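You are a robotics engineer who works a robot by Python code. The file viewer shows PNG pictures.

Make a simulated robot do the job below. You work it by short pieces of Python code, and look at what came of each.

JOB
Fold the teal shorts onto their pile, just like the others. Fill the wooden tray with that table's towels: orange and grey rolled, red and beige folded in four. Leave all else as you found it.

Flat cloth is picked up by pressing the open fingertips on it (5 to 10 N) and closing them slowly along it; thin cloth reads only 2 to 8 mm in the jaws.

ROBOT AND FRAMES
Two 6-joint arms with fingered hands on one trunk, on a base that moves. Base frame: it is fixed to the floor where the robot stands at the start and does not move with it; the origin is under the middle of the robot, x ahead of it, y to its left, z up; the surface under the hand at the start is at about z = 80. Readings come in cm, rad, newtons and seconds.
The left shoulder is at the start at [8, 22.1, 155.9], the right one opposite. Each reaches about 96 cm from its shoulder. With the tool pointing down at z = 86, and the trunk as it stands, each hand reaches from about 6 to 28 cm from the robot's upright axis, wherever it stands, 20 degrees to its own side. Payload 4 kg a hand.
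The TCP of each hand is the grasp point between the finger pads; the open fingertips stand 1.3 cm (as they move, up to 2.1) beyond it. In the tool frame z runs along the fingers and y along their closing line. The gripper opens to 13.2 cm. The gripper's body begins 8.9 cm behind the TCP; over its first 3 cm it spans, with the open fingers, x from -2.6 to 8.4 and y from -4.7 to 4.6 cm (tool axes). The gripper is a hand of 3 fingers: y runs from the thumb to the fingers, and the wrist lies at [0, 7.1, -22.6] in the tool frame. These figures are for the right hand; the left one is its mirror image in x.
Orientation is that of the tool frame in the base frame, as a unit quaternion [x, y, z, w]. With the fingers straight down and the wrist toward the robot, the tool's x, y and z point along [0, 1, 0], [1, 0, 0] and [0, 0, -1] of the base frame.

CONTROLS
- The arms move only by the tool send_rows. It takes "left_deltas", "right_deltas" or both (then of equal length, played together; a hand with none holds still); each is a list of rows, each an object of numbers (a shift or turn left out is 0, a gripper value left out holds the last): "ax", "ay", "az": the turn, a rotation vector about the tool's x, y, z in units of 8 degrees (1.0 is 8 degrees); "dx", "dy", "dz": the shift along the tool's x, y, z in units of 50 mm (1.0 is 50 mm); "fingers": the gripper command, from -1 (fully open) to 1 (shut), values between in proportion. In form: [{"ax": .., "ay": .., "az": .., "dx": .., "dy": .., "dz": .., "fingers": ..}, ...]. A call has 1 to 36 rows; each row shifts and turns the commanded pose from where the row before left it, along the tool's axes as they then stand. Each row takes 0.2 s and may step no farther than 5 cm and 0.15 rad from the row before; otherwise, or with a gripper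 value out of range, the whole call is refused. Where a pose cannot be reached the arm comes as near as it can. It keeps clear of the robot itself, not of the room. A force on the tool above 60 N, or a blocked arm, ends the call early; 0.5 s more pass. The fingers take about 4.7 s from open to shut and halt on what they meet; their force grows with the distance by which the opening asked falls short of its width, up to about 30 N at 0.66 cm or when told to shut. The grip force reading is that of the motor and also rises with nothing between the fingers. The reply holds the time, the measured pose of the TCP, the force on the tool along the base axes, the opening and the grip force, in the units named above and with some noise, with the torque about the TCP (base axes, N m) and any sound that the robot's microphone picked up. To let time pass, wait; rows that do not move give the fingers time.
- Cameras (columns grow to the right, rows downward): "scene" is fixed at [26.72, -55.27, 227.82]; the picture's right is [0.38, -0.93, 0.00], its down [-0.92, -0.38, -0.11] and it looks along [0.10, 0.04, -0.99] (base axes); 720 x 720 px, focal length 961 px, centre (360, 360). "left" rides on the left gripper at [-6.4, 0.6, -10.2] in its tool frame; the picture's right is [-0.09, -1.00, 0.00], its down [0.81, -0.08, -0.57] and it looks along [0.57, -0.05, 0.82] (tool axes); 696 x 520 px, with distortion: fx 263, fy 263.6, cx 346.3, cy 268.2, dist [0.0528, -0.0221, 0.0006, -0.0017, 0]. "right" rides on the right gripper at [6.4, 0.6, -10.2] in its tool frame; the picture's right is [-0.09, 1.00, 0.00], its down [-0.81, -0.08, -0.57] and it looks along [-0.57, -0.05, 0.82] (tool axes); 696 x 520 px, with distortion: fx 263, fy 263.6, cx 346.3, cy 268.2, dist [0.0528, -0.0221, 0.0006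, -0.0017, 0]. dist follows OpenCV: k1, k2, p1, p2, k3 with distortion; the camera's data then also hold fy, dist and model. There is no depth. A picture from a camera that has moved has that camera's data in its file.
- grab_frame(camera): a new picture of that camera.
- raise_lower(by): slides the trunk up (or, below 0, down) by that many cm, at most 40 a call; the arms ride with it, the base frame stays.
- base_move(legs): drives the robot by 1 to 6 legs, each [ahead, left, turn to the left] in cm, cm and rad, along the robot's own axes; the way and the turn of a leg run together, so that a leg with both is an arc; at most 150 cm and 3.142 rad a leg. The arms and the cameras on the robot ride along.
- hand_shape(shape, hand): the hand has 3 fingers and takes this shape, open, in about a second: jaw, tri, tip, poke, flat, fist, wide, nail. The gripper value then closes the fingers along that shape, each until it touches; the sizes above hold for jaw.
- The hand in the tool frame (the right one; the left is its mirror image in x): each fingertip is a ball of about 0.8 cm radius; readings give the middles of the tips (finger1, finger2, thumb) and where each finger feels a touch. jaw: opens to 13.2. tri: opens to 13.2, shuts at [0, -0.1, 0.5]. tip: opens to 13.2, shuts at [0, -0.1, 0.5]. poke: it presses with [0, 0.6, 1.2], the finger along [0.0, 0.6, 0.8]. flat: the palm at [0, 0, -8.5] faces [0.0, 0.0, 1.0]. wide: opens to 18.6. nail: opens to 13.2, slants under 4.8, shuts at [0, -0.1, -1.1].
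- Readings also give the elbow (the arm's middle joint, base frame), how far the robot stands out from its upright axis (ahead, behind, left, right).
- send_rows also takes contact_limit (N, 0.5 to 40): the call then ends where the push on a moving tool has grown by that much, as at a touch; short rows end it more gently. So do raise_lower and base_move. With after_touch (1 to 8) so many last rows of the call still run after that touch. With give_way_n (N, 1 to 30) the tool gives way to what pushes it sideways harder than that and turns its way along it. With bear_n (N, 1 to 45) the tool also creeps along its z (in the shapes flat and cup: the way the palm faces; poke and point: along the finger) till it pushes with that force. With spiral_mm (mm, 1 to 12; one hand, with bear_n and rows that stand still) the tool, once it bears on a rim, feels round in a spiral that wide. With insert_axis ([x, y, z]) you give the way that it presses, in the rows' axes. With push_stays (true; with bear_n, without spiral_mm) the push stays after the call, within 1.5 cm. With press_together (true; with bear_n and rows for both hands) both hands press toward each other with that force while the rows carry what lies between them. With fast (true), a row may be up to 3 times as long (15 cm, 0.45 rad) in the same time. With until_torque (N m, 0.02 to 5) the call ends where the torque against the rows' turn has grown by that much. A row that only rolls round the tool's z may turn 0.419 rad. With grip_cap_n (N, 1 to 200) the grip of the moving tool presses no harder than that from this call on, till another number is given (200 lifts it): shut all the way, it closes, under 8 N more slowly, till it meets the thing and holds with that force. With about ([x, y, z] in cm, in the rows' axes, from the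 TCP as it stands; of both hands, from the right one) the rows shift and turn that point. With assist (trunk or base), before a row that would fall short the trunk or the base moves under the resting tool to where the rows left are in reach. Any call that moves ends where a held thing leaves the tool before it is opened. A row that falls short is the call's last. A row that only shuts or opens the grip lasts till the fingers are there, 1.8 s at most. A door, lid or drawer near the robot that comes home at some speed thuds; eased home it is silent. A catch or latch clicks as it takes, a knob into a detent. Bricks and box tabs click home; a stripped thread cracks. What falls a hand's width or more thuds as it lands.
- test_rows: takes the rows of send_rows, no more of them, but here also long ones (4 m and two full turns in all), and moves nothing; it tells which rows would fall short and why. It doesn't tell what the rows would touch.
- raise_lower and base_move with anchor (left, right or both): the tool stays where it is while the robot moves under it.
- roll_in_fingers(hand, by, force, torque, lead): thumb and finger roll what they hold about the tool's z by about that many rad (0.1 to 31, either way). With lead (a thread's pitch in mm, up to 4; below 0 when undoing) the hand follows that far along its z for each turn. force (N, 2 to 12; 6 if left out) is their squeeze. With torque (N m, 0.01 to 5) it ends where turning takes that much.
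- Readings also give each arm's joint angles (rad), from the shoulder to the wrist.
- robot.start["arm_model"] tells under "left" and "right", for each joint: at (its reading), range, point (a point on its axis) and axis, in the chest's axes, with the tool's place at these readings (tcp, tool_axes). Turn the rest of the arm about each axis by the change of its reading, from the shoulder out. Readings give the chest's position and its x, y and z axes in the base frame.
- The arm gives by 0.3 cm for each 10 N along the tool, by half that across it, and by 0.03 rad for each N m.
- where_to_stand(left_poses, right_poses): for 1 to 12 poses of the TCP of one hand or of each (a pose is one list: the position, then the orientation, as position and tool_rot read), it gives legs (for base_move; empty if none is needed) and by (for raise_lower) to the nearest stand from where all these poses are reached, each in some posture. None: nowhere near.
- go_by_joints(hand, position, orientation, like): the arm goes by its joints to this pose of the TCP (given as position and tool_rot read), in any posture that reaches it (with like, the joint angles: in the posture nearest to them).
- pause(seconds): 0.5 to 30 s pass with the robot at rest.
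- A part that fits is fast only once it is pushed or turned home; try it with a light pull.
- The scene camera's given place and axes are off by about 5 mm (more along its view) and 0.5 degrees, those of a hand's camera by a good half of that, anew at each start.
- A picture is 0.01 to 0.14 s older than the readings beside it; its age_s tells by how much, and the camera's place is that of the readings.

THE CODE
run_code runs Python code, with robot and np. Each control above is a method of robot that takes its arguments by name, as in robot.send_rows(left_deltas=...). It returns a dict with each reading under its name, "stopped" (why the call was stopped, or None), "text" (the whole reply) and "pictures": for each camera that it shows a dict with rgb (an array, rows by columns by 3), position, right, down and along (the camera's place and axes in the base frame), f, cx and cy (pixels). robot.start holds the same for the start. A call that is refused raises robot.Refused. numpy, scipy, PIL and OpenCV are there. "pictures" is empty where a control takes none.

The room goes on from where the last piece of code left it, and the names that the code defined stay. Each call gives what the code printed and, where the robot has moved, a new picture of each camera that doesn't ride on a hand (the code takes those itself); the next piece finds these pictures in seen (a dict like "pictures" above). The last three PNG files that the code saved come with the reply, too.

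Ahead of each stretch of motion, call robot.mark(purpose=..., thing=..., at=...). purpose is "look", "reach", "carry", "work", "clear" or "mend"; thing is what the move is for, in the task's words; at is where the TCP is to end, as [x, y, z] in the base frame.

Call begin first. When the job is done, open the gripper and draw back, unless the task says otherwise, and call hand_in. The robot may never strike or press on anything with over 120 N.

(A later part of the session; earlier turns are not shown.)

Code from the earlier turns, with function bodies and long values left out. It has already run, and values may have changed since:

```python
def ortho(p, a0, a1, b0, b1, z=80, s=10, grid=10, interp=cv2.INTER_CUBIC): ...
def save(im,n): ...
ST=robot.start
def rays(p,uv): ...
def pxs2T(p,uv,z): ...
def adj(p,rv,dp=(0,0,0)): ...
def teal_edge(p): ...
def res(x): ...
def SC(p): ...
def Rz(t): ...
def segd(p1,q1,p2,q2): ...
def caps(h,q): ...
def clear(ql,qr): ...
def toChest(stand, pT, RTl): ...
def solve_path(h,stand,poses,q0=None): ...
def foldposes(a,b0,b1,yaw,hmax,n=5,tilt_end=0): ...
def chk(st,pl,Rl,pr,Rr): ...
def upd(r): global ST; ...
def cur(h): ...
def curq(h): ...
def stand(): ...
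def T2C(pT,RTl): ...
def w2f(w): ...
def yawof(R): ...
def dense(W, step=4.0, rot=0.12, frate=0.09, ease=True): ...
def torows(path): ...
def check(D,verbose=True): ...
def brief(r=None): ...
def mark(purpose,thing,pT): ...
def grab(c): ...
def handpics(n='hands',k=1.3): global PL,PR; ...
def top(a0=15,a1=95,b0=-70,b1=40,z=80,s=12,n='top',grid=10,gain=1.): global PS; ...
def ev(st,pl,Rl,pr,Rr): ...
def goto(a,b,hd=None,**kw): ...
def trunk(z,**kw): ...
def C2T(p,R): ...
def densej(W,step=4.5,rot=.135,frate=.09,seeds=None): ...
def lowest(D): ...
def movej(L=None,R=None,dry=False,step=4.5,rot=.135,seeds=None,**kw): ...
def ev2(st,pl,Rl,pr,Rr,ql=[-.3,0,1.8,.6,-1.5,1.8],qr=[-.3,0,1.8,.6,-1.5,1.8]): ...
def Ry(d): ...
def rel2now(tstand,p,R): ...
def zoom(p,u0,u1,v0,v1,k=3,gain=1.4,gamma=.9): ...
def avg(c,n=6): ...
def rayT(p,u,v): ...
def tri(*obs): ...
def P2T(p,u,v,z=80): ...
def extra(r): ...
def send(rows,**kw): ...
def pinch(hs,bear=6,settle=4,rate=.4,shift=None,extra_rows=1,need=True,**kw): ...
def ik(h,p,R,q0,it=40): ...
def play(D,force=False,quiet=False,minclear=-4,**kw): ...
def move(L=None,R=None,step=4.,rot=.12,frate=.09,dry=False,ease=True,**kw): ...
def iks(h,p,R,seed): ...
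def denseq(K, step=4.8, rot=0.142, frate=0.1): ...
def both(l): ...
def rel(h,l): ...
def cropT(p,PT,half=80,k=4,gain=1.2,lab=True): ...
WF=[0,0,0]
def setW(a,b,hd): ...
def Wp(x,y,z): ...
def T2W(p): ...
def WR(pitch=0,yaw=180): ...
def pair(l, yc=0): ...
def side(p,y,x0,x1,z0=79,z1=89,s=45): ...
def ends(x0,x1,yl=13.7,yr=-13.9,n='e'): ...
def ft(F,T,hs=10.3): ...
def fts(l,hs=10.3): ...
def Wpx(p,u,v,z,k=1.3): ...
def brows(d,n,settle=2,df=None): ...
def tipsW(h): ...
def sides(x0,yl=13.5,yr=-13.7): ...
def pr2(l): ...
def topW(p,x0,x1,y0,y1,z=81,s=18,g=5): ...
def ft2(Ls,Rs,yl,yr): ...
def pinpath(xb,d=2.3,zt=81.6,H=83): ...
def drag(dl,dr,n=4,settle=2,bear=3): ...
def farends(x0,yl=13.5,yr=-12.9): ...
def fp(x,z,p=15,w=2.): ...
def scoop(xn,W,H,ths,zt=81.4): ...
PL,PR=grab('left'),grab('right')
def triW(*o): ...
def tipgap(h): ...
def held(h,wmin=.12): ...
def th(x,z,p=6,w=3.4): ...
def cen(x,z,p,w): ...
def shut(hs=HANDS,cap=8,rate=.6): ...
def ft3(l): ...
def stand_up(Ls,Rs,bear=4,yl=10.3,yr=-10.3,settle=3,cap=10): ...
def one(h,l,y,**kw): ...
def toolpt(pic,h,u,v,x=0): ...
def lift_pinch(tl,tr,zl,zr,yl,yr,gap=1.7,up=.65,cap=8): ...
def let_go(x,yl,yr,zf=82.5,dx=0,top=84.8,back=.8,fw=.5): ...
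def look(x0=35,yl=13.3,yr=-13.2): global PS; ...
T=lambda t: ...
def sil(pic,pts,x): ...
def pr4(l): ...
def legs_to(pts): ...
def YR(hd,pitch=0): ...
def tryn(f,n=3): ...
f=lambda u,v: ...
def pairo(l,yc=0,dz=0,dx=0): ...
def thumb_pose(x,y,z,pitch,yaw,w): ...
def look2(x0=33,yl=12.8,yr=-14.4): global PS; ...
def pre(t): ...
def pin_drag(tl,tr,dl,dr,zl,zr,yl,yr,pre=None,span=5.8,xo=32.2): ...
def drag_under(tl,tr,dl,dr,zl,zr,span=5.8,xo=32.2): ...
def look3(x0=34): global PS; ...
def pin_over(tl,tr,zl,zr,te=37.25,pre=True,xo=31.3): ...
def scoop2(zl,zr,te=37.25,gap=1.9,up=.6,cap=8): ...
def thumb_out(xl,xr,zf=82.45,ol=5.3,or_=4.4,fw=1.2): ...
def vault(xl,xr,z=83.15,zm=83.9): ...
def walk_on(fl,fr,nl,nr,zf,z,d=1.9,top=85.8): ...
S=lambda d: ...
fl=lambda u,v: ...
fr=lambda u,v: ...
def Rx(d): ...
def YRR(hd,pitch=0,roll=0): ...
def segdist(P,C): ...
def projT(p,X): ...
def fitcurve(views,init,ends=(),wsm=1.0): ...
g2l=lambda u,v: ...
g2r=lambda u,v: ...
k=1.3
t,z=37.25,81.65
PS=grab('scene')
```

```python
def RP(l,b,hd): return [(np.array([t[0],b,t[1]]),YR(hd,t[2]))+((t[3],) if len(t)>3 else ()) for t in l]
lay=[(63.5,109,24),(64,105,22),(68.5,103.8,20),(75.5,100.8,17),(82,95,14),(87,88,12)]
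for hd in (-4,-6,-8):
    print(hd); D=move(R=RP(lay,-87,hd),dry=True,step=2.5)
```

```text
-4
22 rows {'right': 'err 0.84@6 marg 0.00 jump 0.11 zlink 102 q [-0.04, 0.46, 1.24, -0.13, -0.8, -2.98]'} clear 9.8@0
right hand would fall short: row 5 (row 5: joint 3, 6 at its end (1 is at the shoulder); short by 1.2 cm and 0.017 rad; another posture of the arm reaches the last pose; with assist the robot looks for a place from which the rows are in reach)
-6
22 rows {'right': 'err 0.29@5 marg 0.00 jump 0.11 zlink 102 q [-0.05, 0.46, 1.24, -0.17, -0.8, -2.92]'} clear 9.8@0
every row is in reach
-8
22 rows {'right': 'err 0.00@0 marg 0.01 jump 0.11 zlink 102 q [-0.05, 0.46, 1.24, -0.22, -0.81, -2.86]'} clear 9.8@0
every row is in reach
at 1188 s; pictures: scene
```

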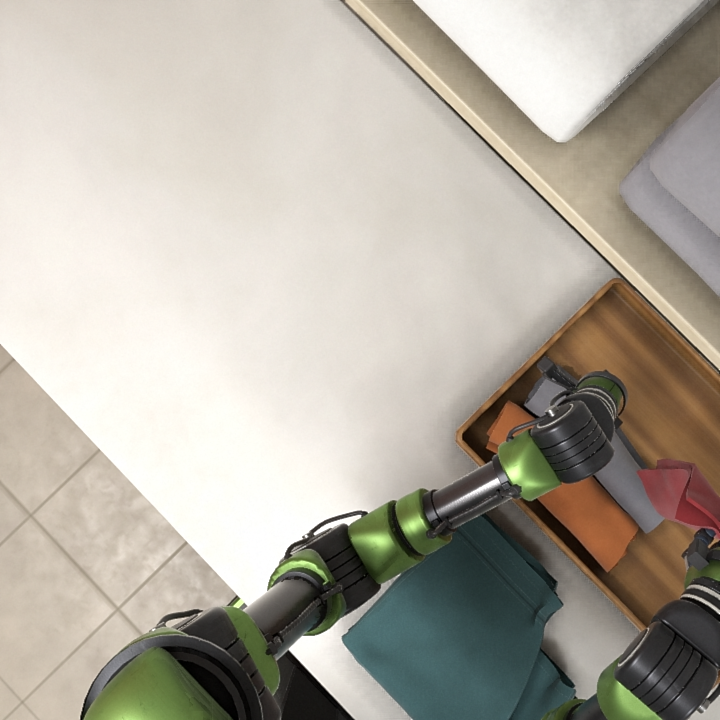

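```python
mark('work','red towel',[87,-87,88])
path=RP([(64,111,28)],-86.5,-8)+RP([(63.7,105.3,24)],-87.3,-8)+RP([(68.5,103.8,21)],-87.3,-7)+RP([(75.5,100.8,18),(82,95,15),(87,88,12)],-87.2,-5)
move(R=path,step=[3.5,2.2,2,2.2,2.2,2.2])
handpics('h'); PS=grab('scene')
save(np.hstack([ortho(p,56,94,-100,-72,z=81.4,s=18,grid=5) for p in (PS,PL,PR)]),'t')
```

```text
23 rows {'right': 'err 0.03@14 marg 0.00 jump 0.10 zlink 102 q [-0.04, 0.46, 1.24, -0.15, -0.8, -2.96]'} clear 9.8@0
L [ 72. -56.  92.] yaw -179 z [ 0. -0. -1.] w 3.43 g 0.1 F [ 0.6 -0.3 -0.4] tipz [91.5 91.5 91.6]
R [ 87.  -87.2  88. ] yaw 175 z [ 0.21 -0.02 -0.98] w 0.59 g 9.8 F [-0.8  0.2  1.8] tipz [87.5 87.3 88. ]
t 1193.5 stand [ 13.1 -66.9   0.5 140. ] stopped: None
at 1194 s; pictures: scene, h.png, t.png
```

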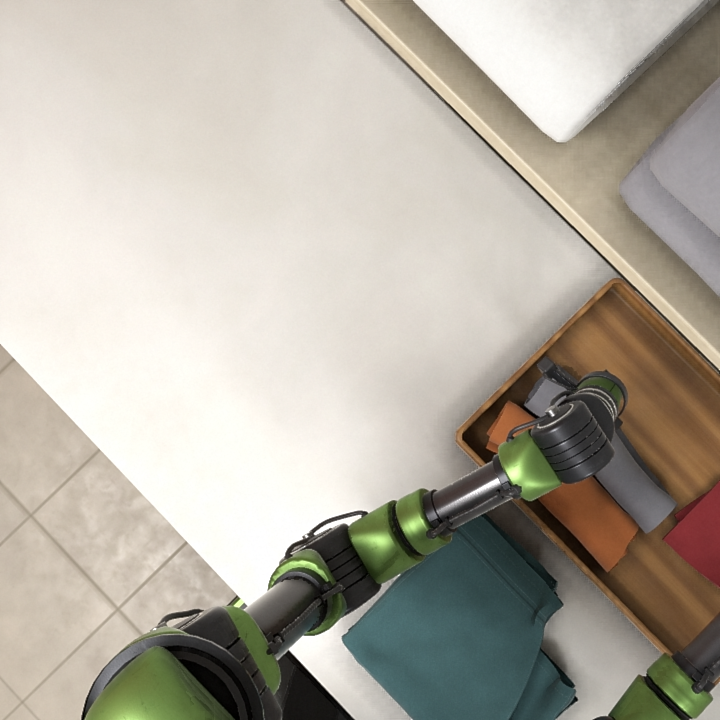

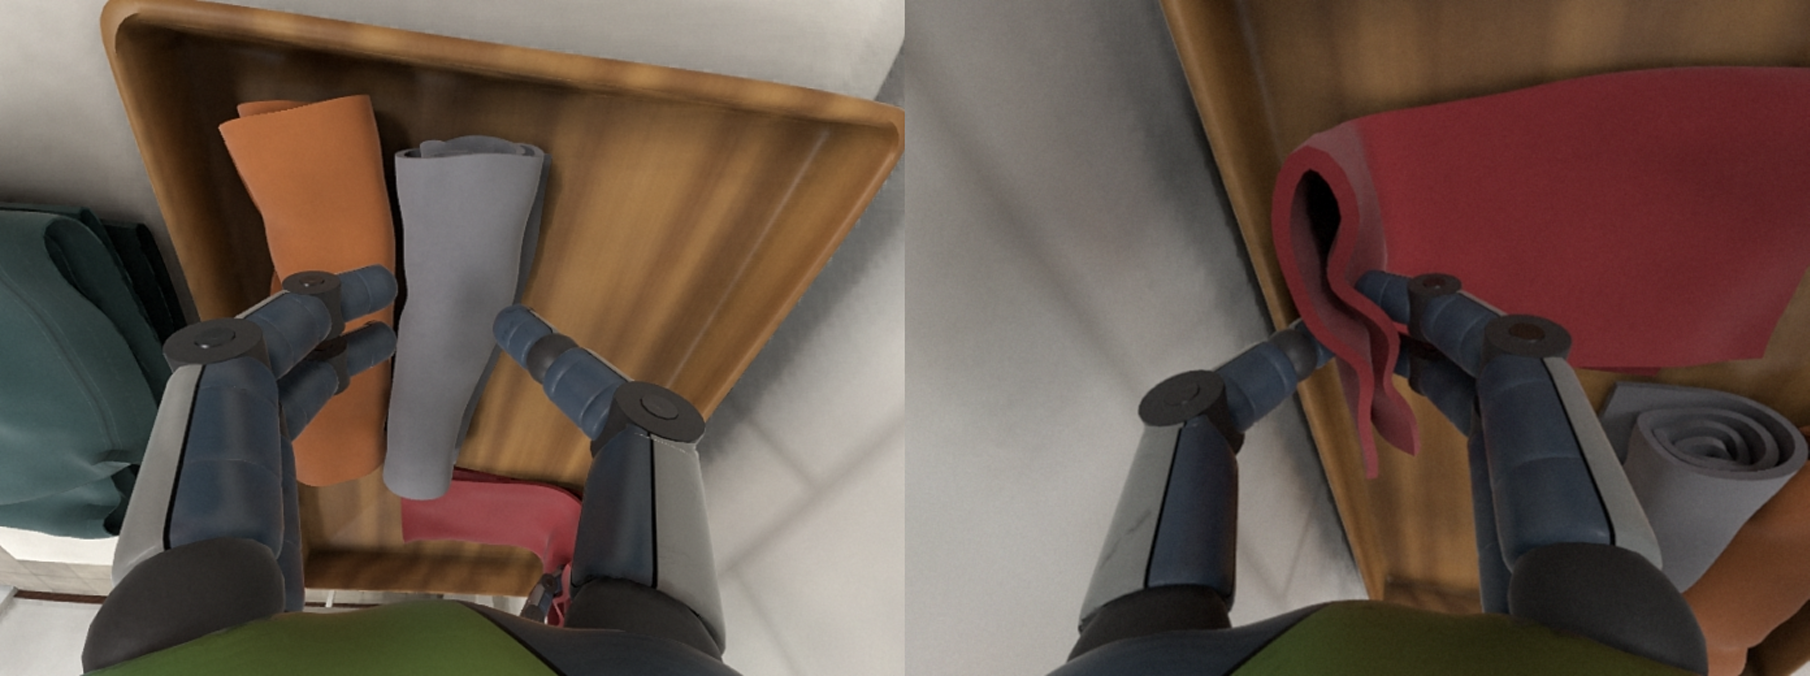

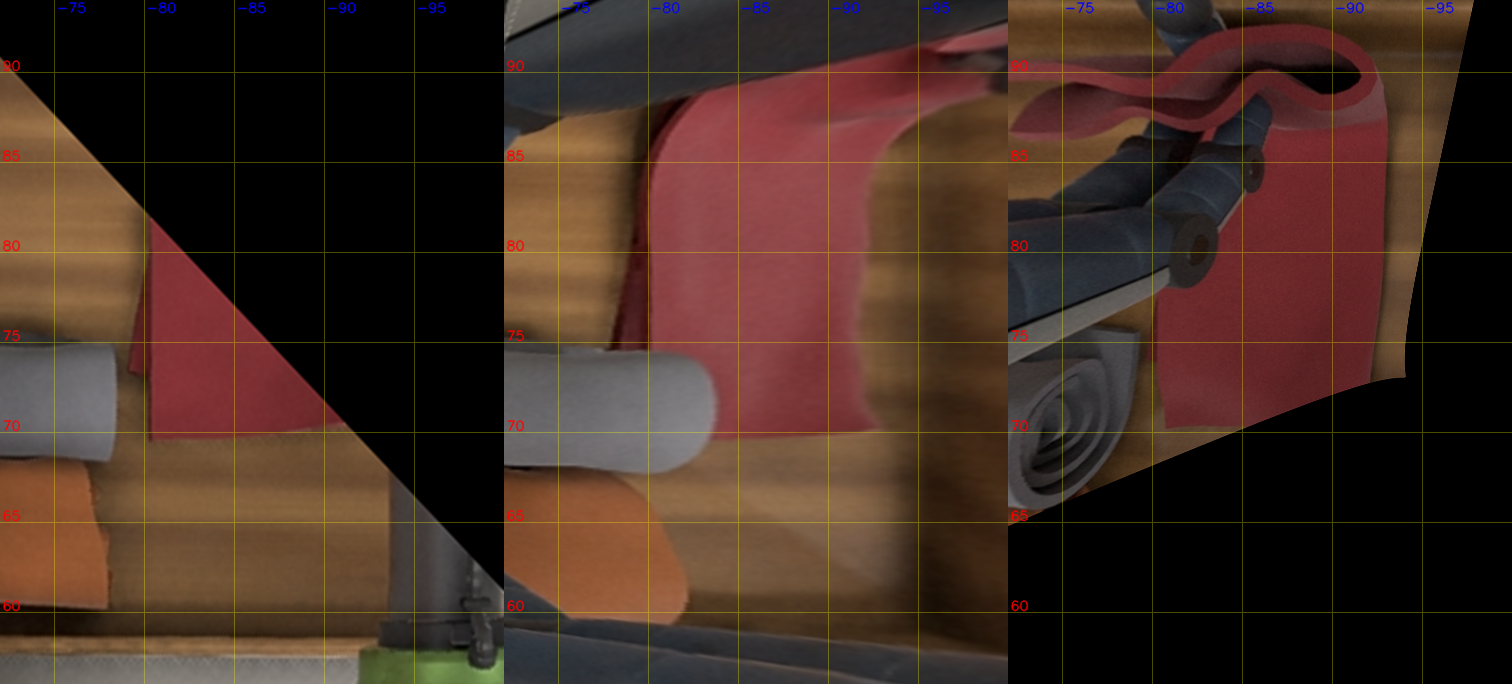

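```python
move(R=RP([(89.2,90.2,17)],-87.0,-5),step=.8,quiet=True)
handpics('h'); PS=grab('scene')
save(np.hstack([ortho(p,56,94,-100,-72,z=81.4,s=18,grid=5) for p in (PS,PL,PR)]),'t')
```

```text
at 1196 s; pictures: scene, h.png, t.png
```

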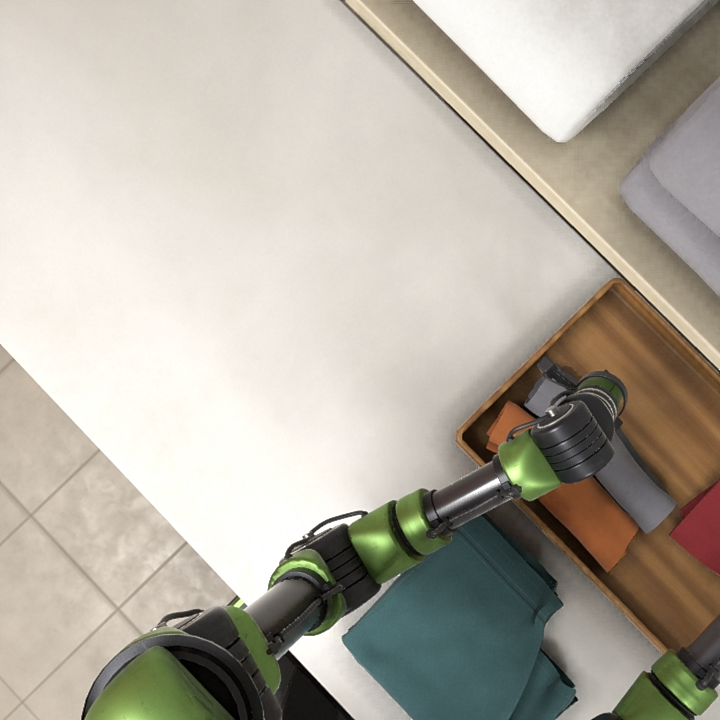

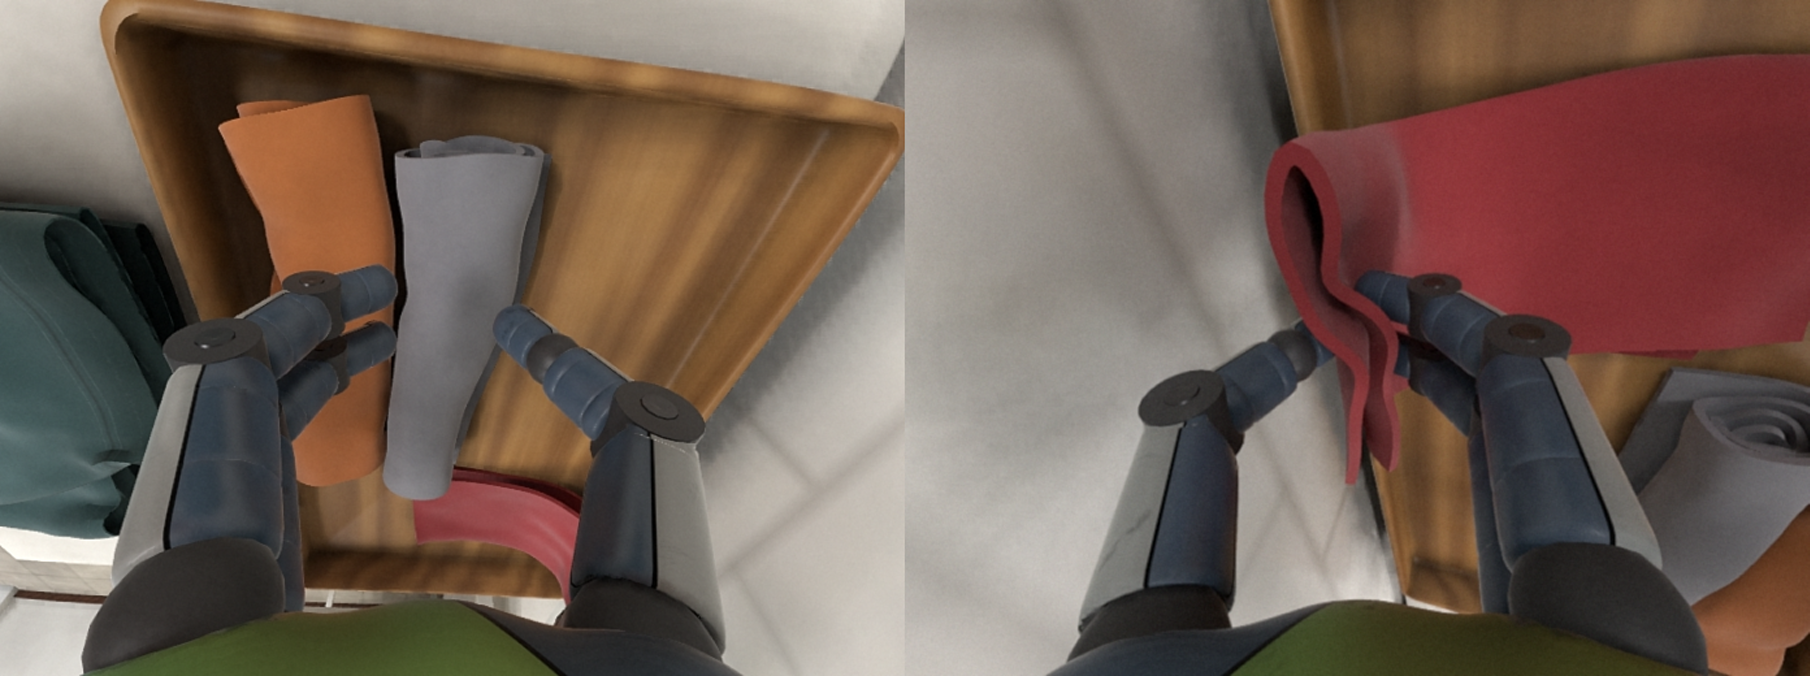

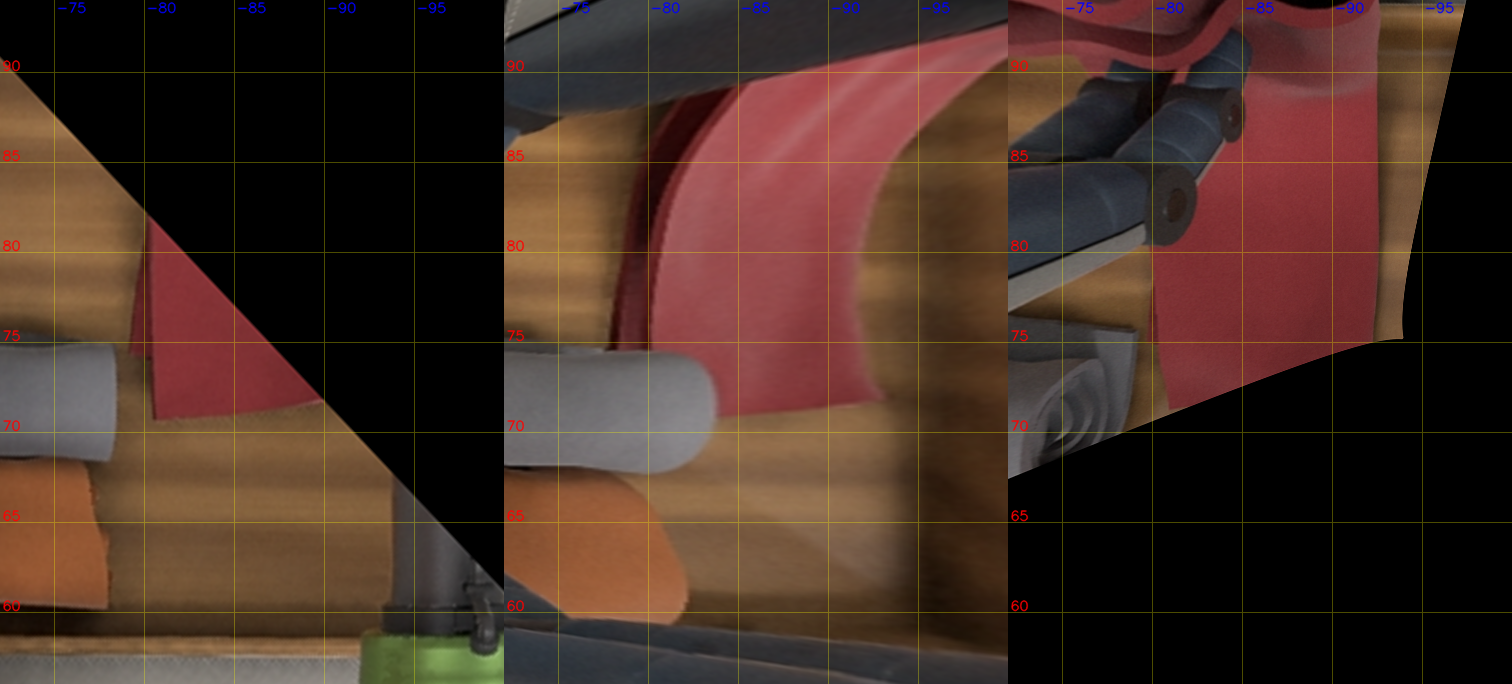

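```python
mark('mend','red towel',[63,-87.3,90])
move(R=RP([(86.5,97,25),(83.5,104,34),(82.5,107,40)],-87.2,-5),step=[2.5,2.5,1.5])
handpics('h')
r=upd(robot.pause(seconds=1.0)); handpics('h'); PS=grab('scene')
save(np.hstack([zoom(PL,330,480,330,480,5,1.8),zoom(PR,280,520,60,380,2.34375,1.8)[:750]]),'z')
```

```text
11 rows {'right': 'err 0.01@0 marg 0.04 jump 0.10 zlink 104 q [-0.07, 0.19, 1.96, -0.23, -0.78, -2.94]'} clear 17.0@7
L [ 72. -56.  92.] yaw -179 z [ 0. -0. -1.] w 3.43 g 0.1 F [ 0.6 -0.6 -0.3] tipz [91.5 91.5 91.6]
R [ 82.5 -87.2 107. ] yaw 175 z [ 0.64 -0.06 -0.77] w 0.59 g 10.2 F [-1.8  0.6  2.4] tipz [106.3 106.2 107.3]
t 1198.3 stand [ 13.1 -66.9   0.5 140. ] stopped: None
at 1201 s; pictures: scene, h.png, z.png
```

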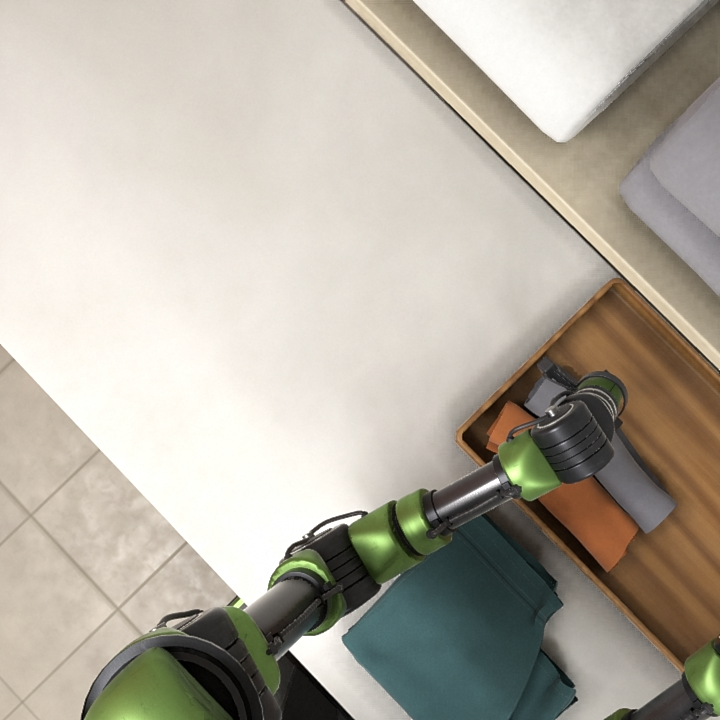

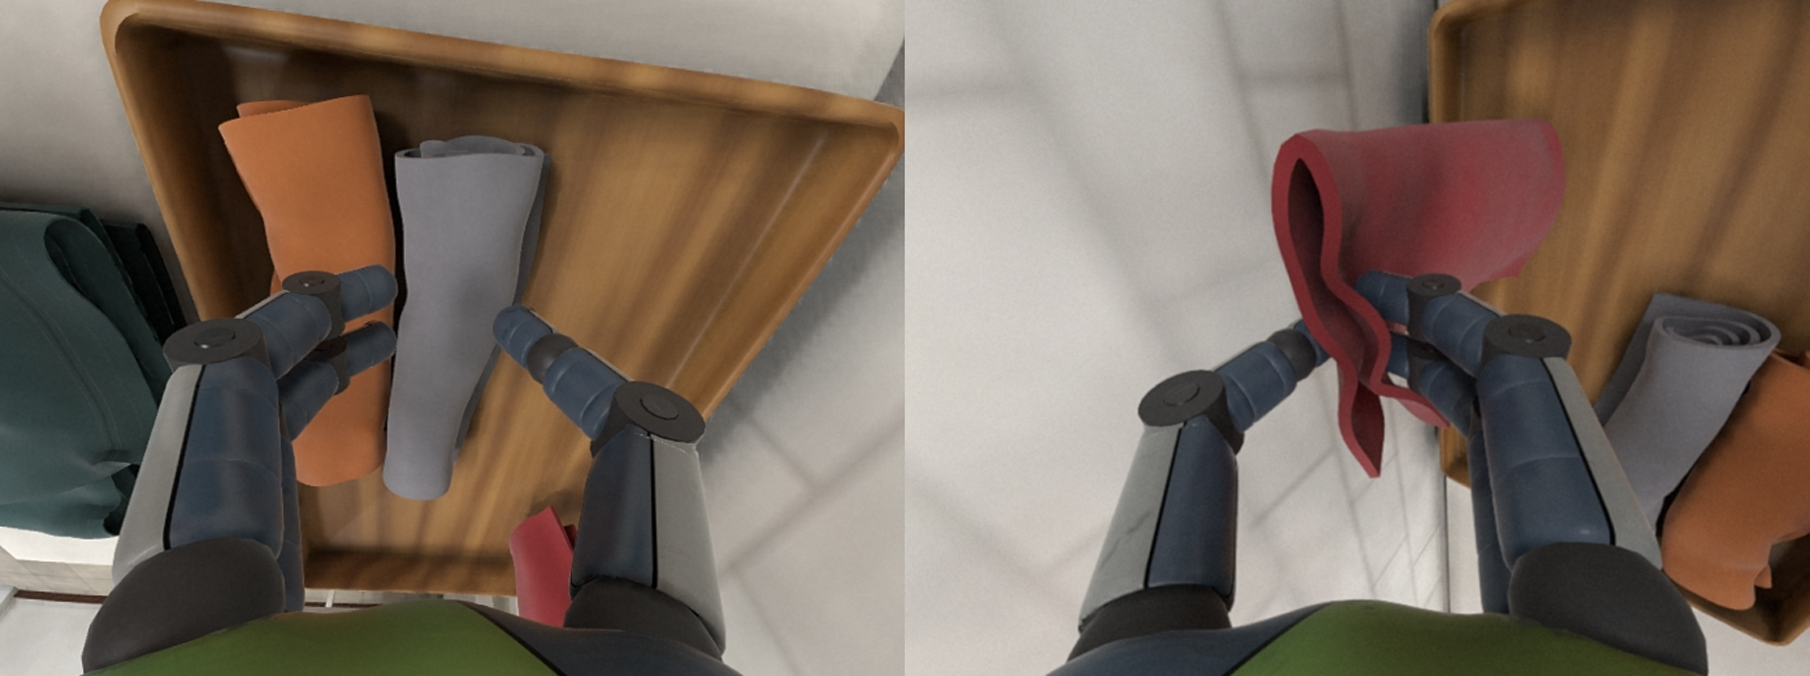

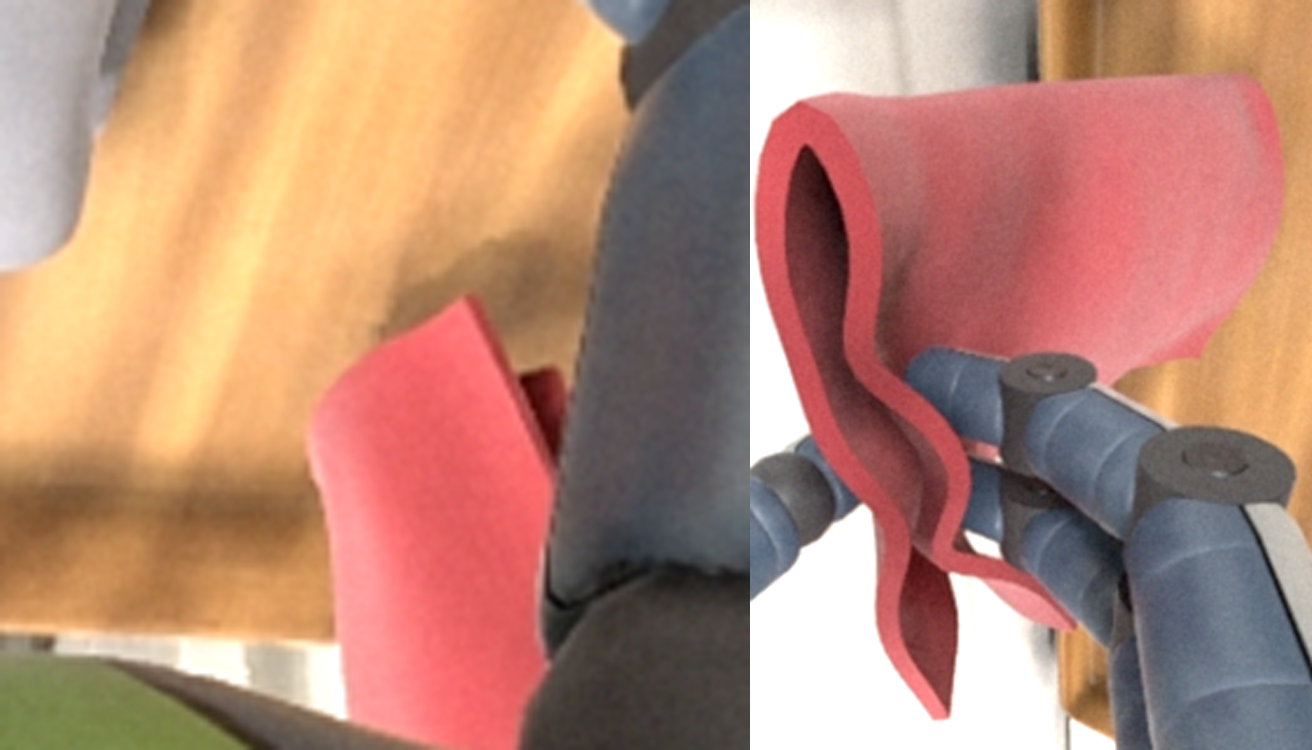

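```python
c_=tri((PL,424,389),(PR,473,212)); print(c_)
zt=107-(c_[0][2]-80.8)-.2; print(zt)
assert 103<zt<105.5
path=RP([(82.3,zt,40),(78.5,zt-.7,40),(74,zt-2.7,38)],-87.2,-5)+RP([(68.5,97,32)],-87.1,-6)+RP([(64.3,90.5,24)],-87.0,-7)
move(R=path,step=[1.4,1.5,1.8,2,2])
handpics('h'); PS=grab('scene')
save(np.hstack([ortho(p,56,94,-100,-72,z=81.4,s=18,grid=5) for p in (PS,PL,PR)]),'t')
```

```text
(array([ 84.3, -80. ,  83.6]), [0.09, 0.09])
104.0
17 rows {'right': 'err 0.01@4 marg 0.06 jump 0.05 zlink 102 q [-0.12, -0.26, 2.1, -0.33, -0.76, -2.79]'} clear 16.7@3
L [ 72. -56.  92.] yaw -179 z [ 0. -0. -1.] w 3.43 g 0.0 F [ 0.6 -0.3 -0.4] tipz [91.5 91.5 91.6]
R [ 64.3 -87.   90.5] yaw 173 z [ 0.41 -0.05 -0.91] w 0.59 g 10.0 F [-1.1  0.6  2.4] tipz [89.9 89.7 90.7]
t 1205.2 stand [ 13.1 -66.9   0.5 140. ] stopped: None
at 1206 s; pictures: scene, h.png, t.png
```

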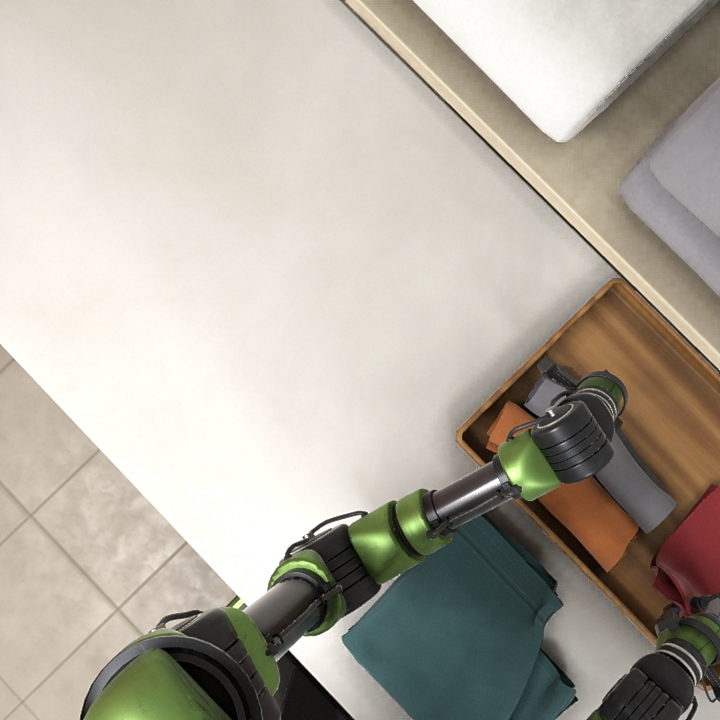

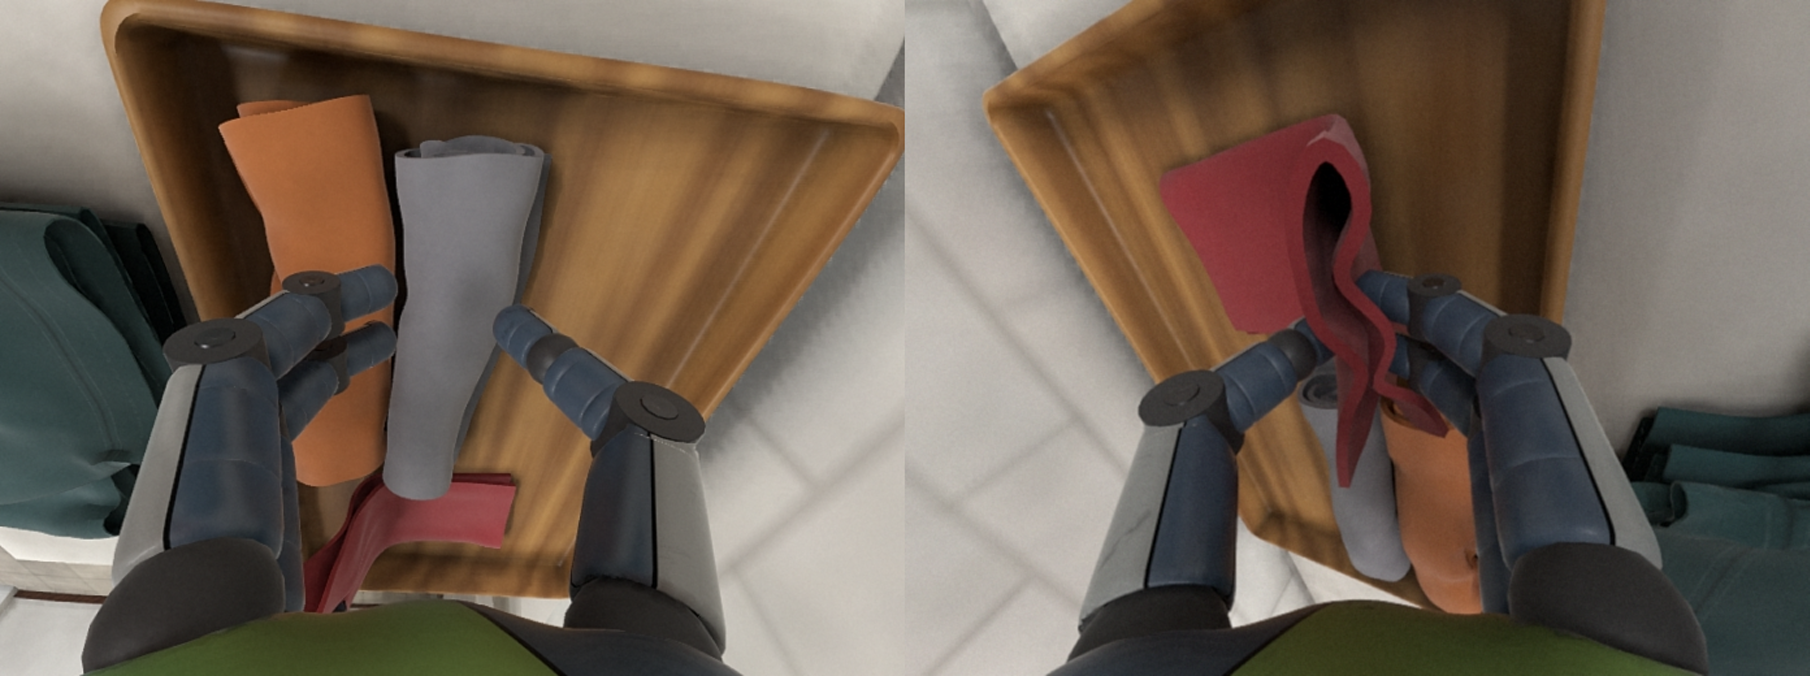

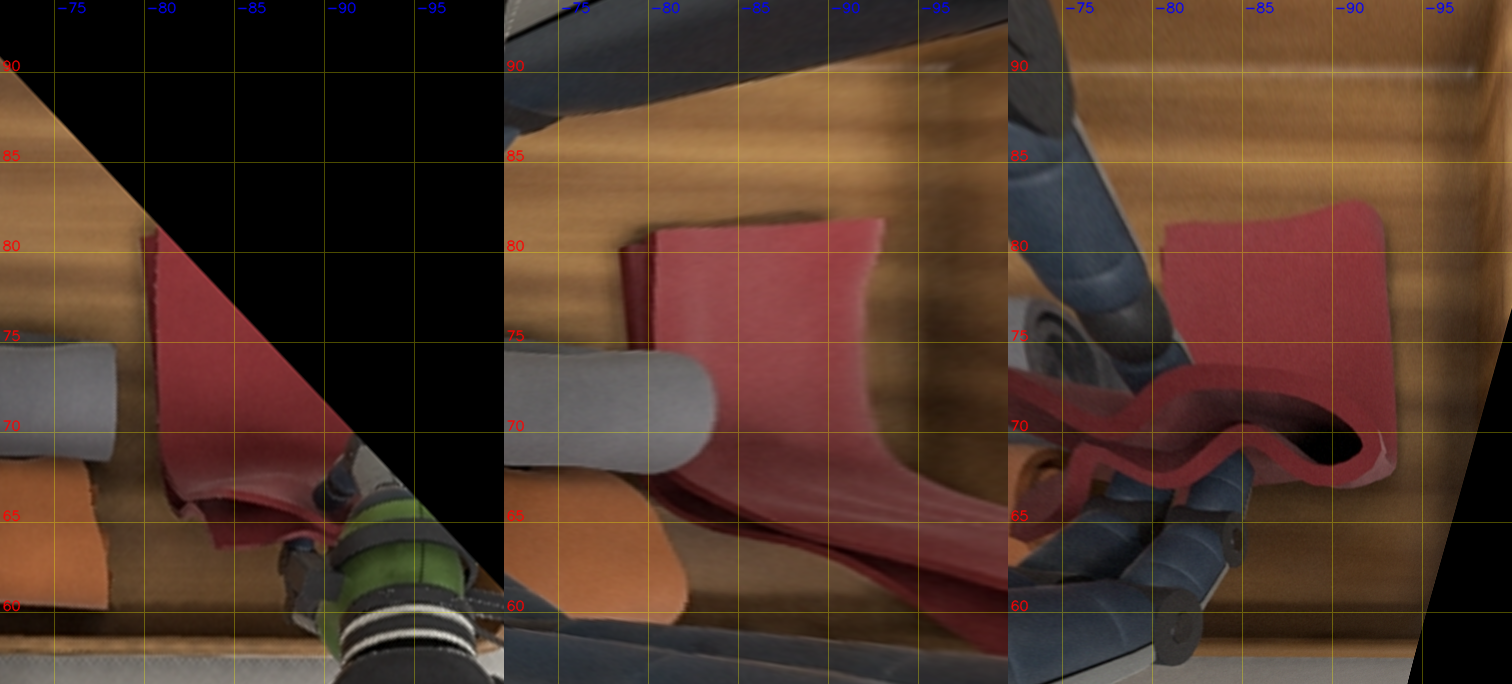

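```python
s=stand()
for ch in (140,136,133):
    for p in (-15,-25,-35):
        o=[]
        for hd in (-6,-9,-12):
            r=solve_path('right',(s[0],s[1],s[2],ch),[(np.array([78.9,-86.5,83.5]),YR(hd,p))],q0=curq('right')); o.append('%.2f q2 %.2f'%(r[1],r[0][0][2]) if r else '-')
        print(ch,p,o)
```

```text
140 -15 ['0.03 q2 1.07', '0.08 q2 1.07', '0.14 q2 1.07']
140 -25 ['0.01 q2 0.78', '0.06 q2 0.78', '0.12 q2 0.78']
140 -35 ['-', '-', '-']
136 -15 ['0.02 q2 1.19', '0.07 q2 1.19', '0.13 q2 1.19']
136 -25 ['0.01 q2 0.94', '0.06 q2 0.94', '0.11 q2 0.94']
136 -35 ['0.00 q2 0.49', '0.04 q2 0.50', '0.09 q2 0.51']
133 -15 ['0.01 q2 1.26', '0.07 q2 1.26', '0.12 q2 1.26']
133 -25 ['0.00 q2 1.03', '0.05 q2 1.03', '0.10 q2 1.03']
133 -35 ['-', '0.04 q2 0.68', '0.09 q2 0.69']
at 1206 s; pictures: none, as the robot has not moved
```

```python
mark('work','red towel',[78.9,-86.4,83.7])
path=RP([(68,91.4,11)],-86.9,-8)+RP([(73,90,-4)],-86.7,-8)+RP([(76.9,86.8,-17),(78.5,84.5,-24),(78.8,83.8,-25)],-86.4,-7.5)
move(R=path,step=[2,2,1.8,1.4,1])
handpics('h'); PS=grab('scene')
save(np.hstack([ortho(p,56,94,-100,-72,z=81.6,s=18,grid=5) for p in (PS,PL,PR)]),'t')
```

```text
13 rows {'right': 'err 0.01@11 marg 0.03 jump 0.16 zlink 102 q [-0.02, 0.7, 0.79, -0.04, -1.23, -2.97]'} clear 16.9@5
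L [ 72. -56.  92.] yaw -179 z [ 0. -0. -1.] w 3.43 g 0.0 F [ 0.4 -0.5 -0.3] tipz [91.5 91.5 91.6]
R [ 78.8 -86.5  83.8] yaw 172 z [-0.42  0.06 -0.91] w 0.59 g 10.1 F [ 0.6 -0.9  2.2] tipz [83.7 83.8 83.3]
t 1209.0 stand [ 13.1 -66.9   0.5 140. ] stopped: None
at 1209 s; pictures: scene, h.png, t.png
```

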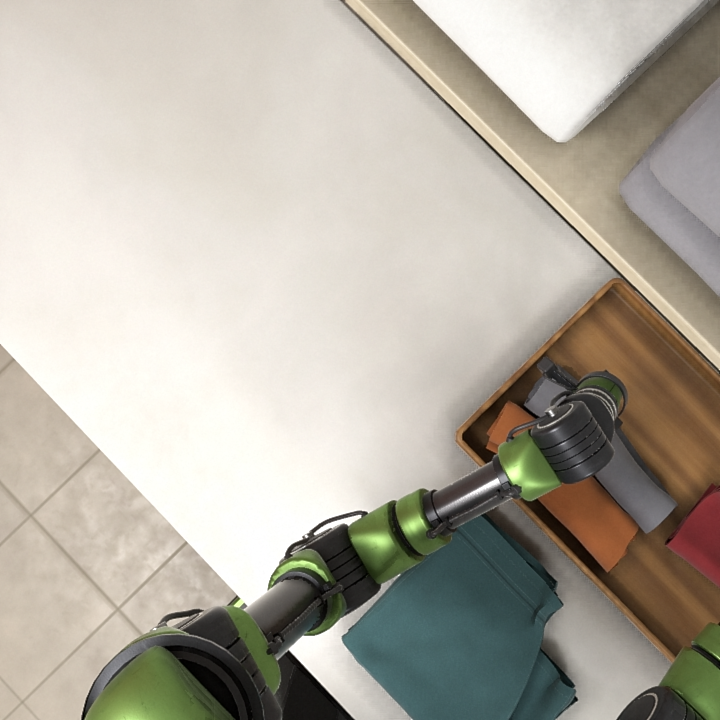

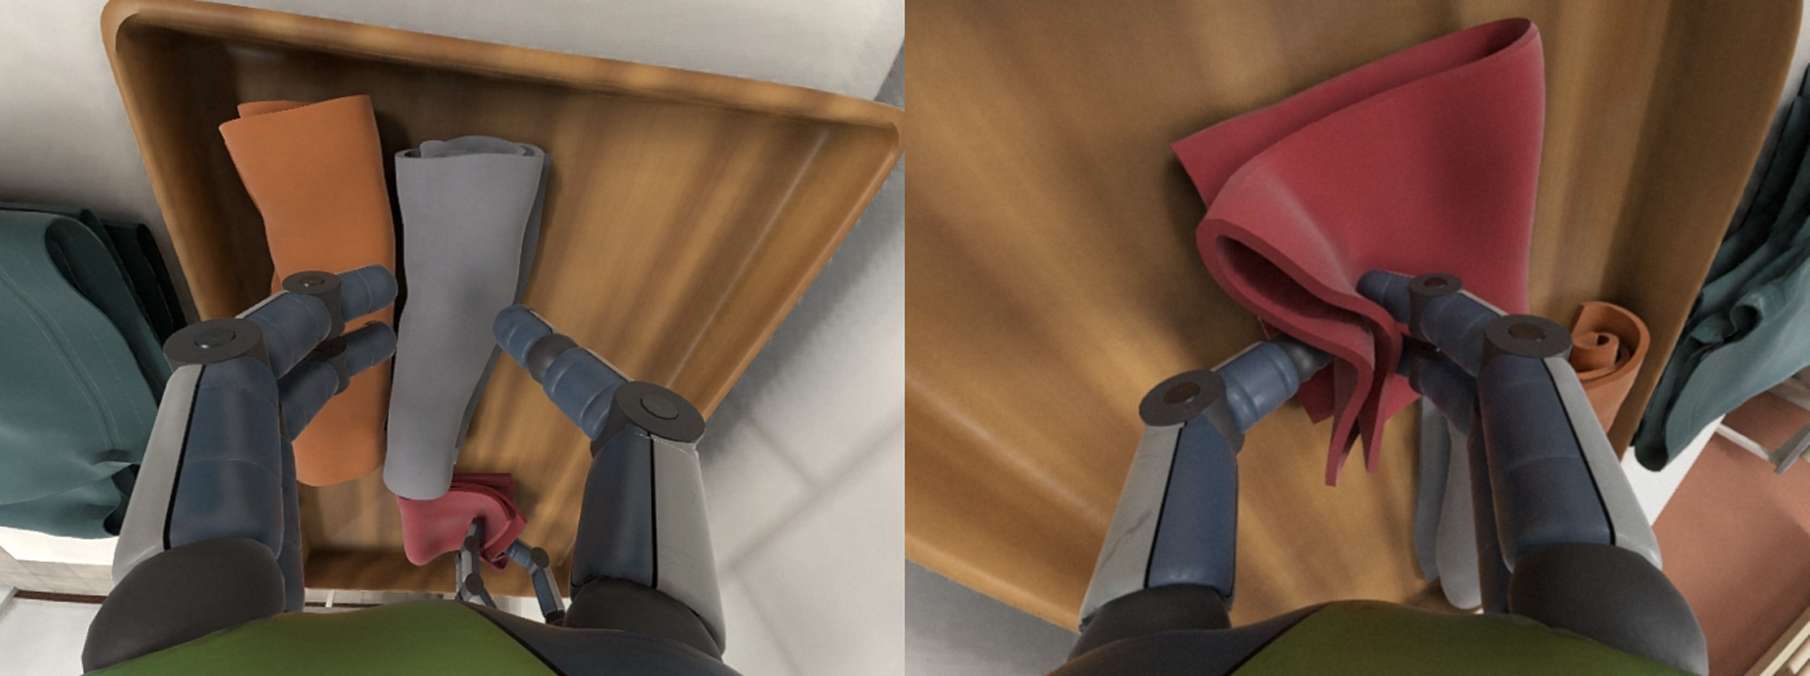

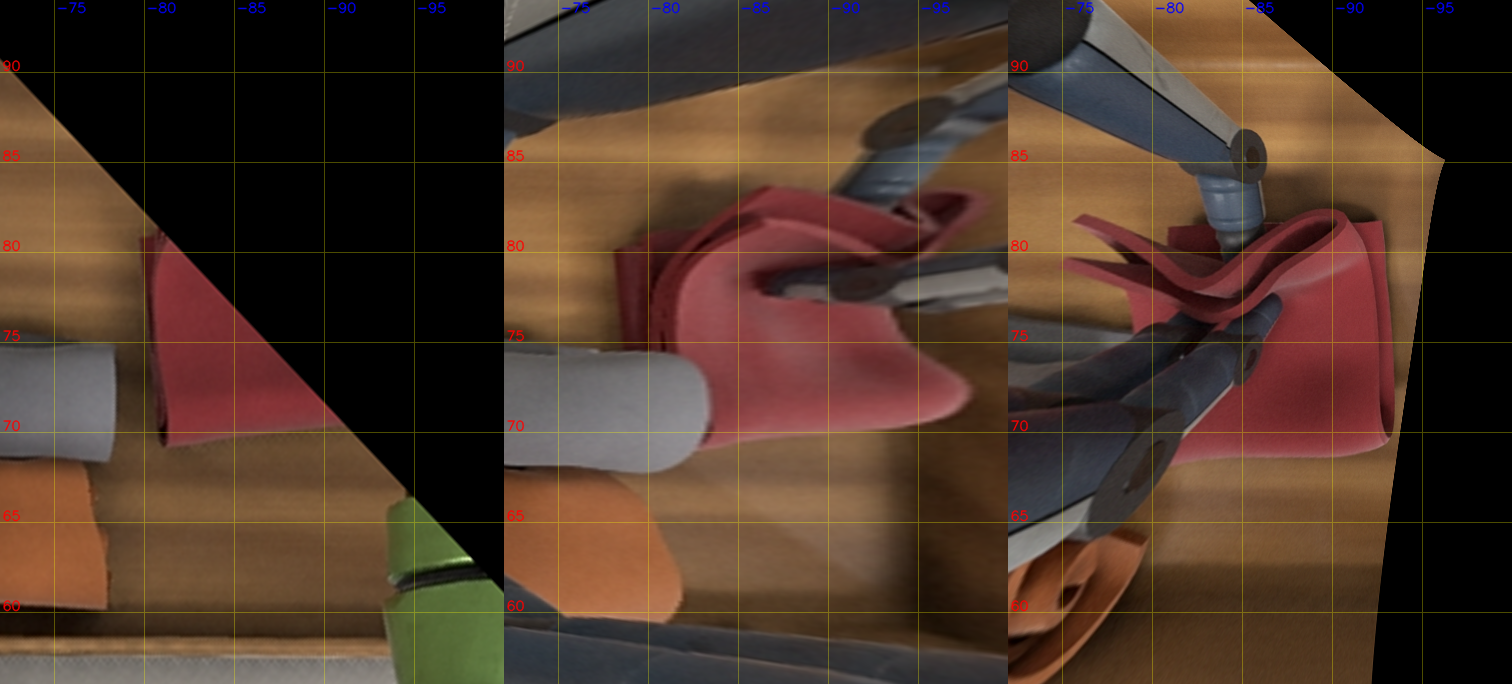

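```python
setW(78.8,-86.5,-7.5)
mark('clear','red towel',[80,-86.7,93])
tryn(lambda: one('right',[((-1.0,83.9),(1.7,83.0)),((-.9,83.7),(3.4,82.9)),((-.9,83.7),(5.2,83.0)),((-1,86),(5.4,85.8)),((-2,93),(4,93))],0,step=[1,1,1.2,1.5,3],frate=.08,quiet=True))
handpics('h'); PS=grab('scene')
save(np.hstack([ortho(p,56,94,-100,-72,z=82.4,s=18,grid=5) for p in (PS,PL,PR)]),'t')
```

```text
at 1212 s; pictures: scene, h.png, t.png
```

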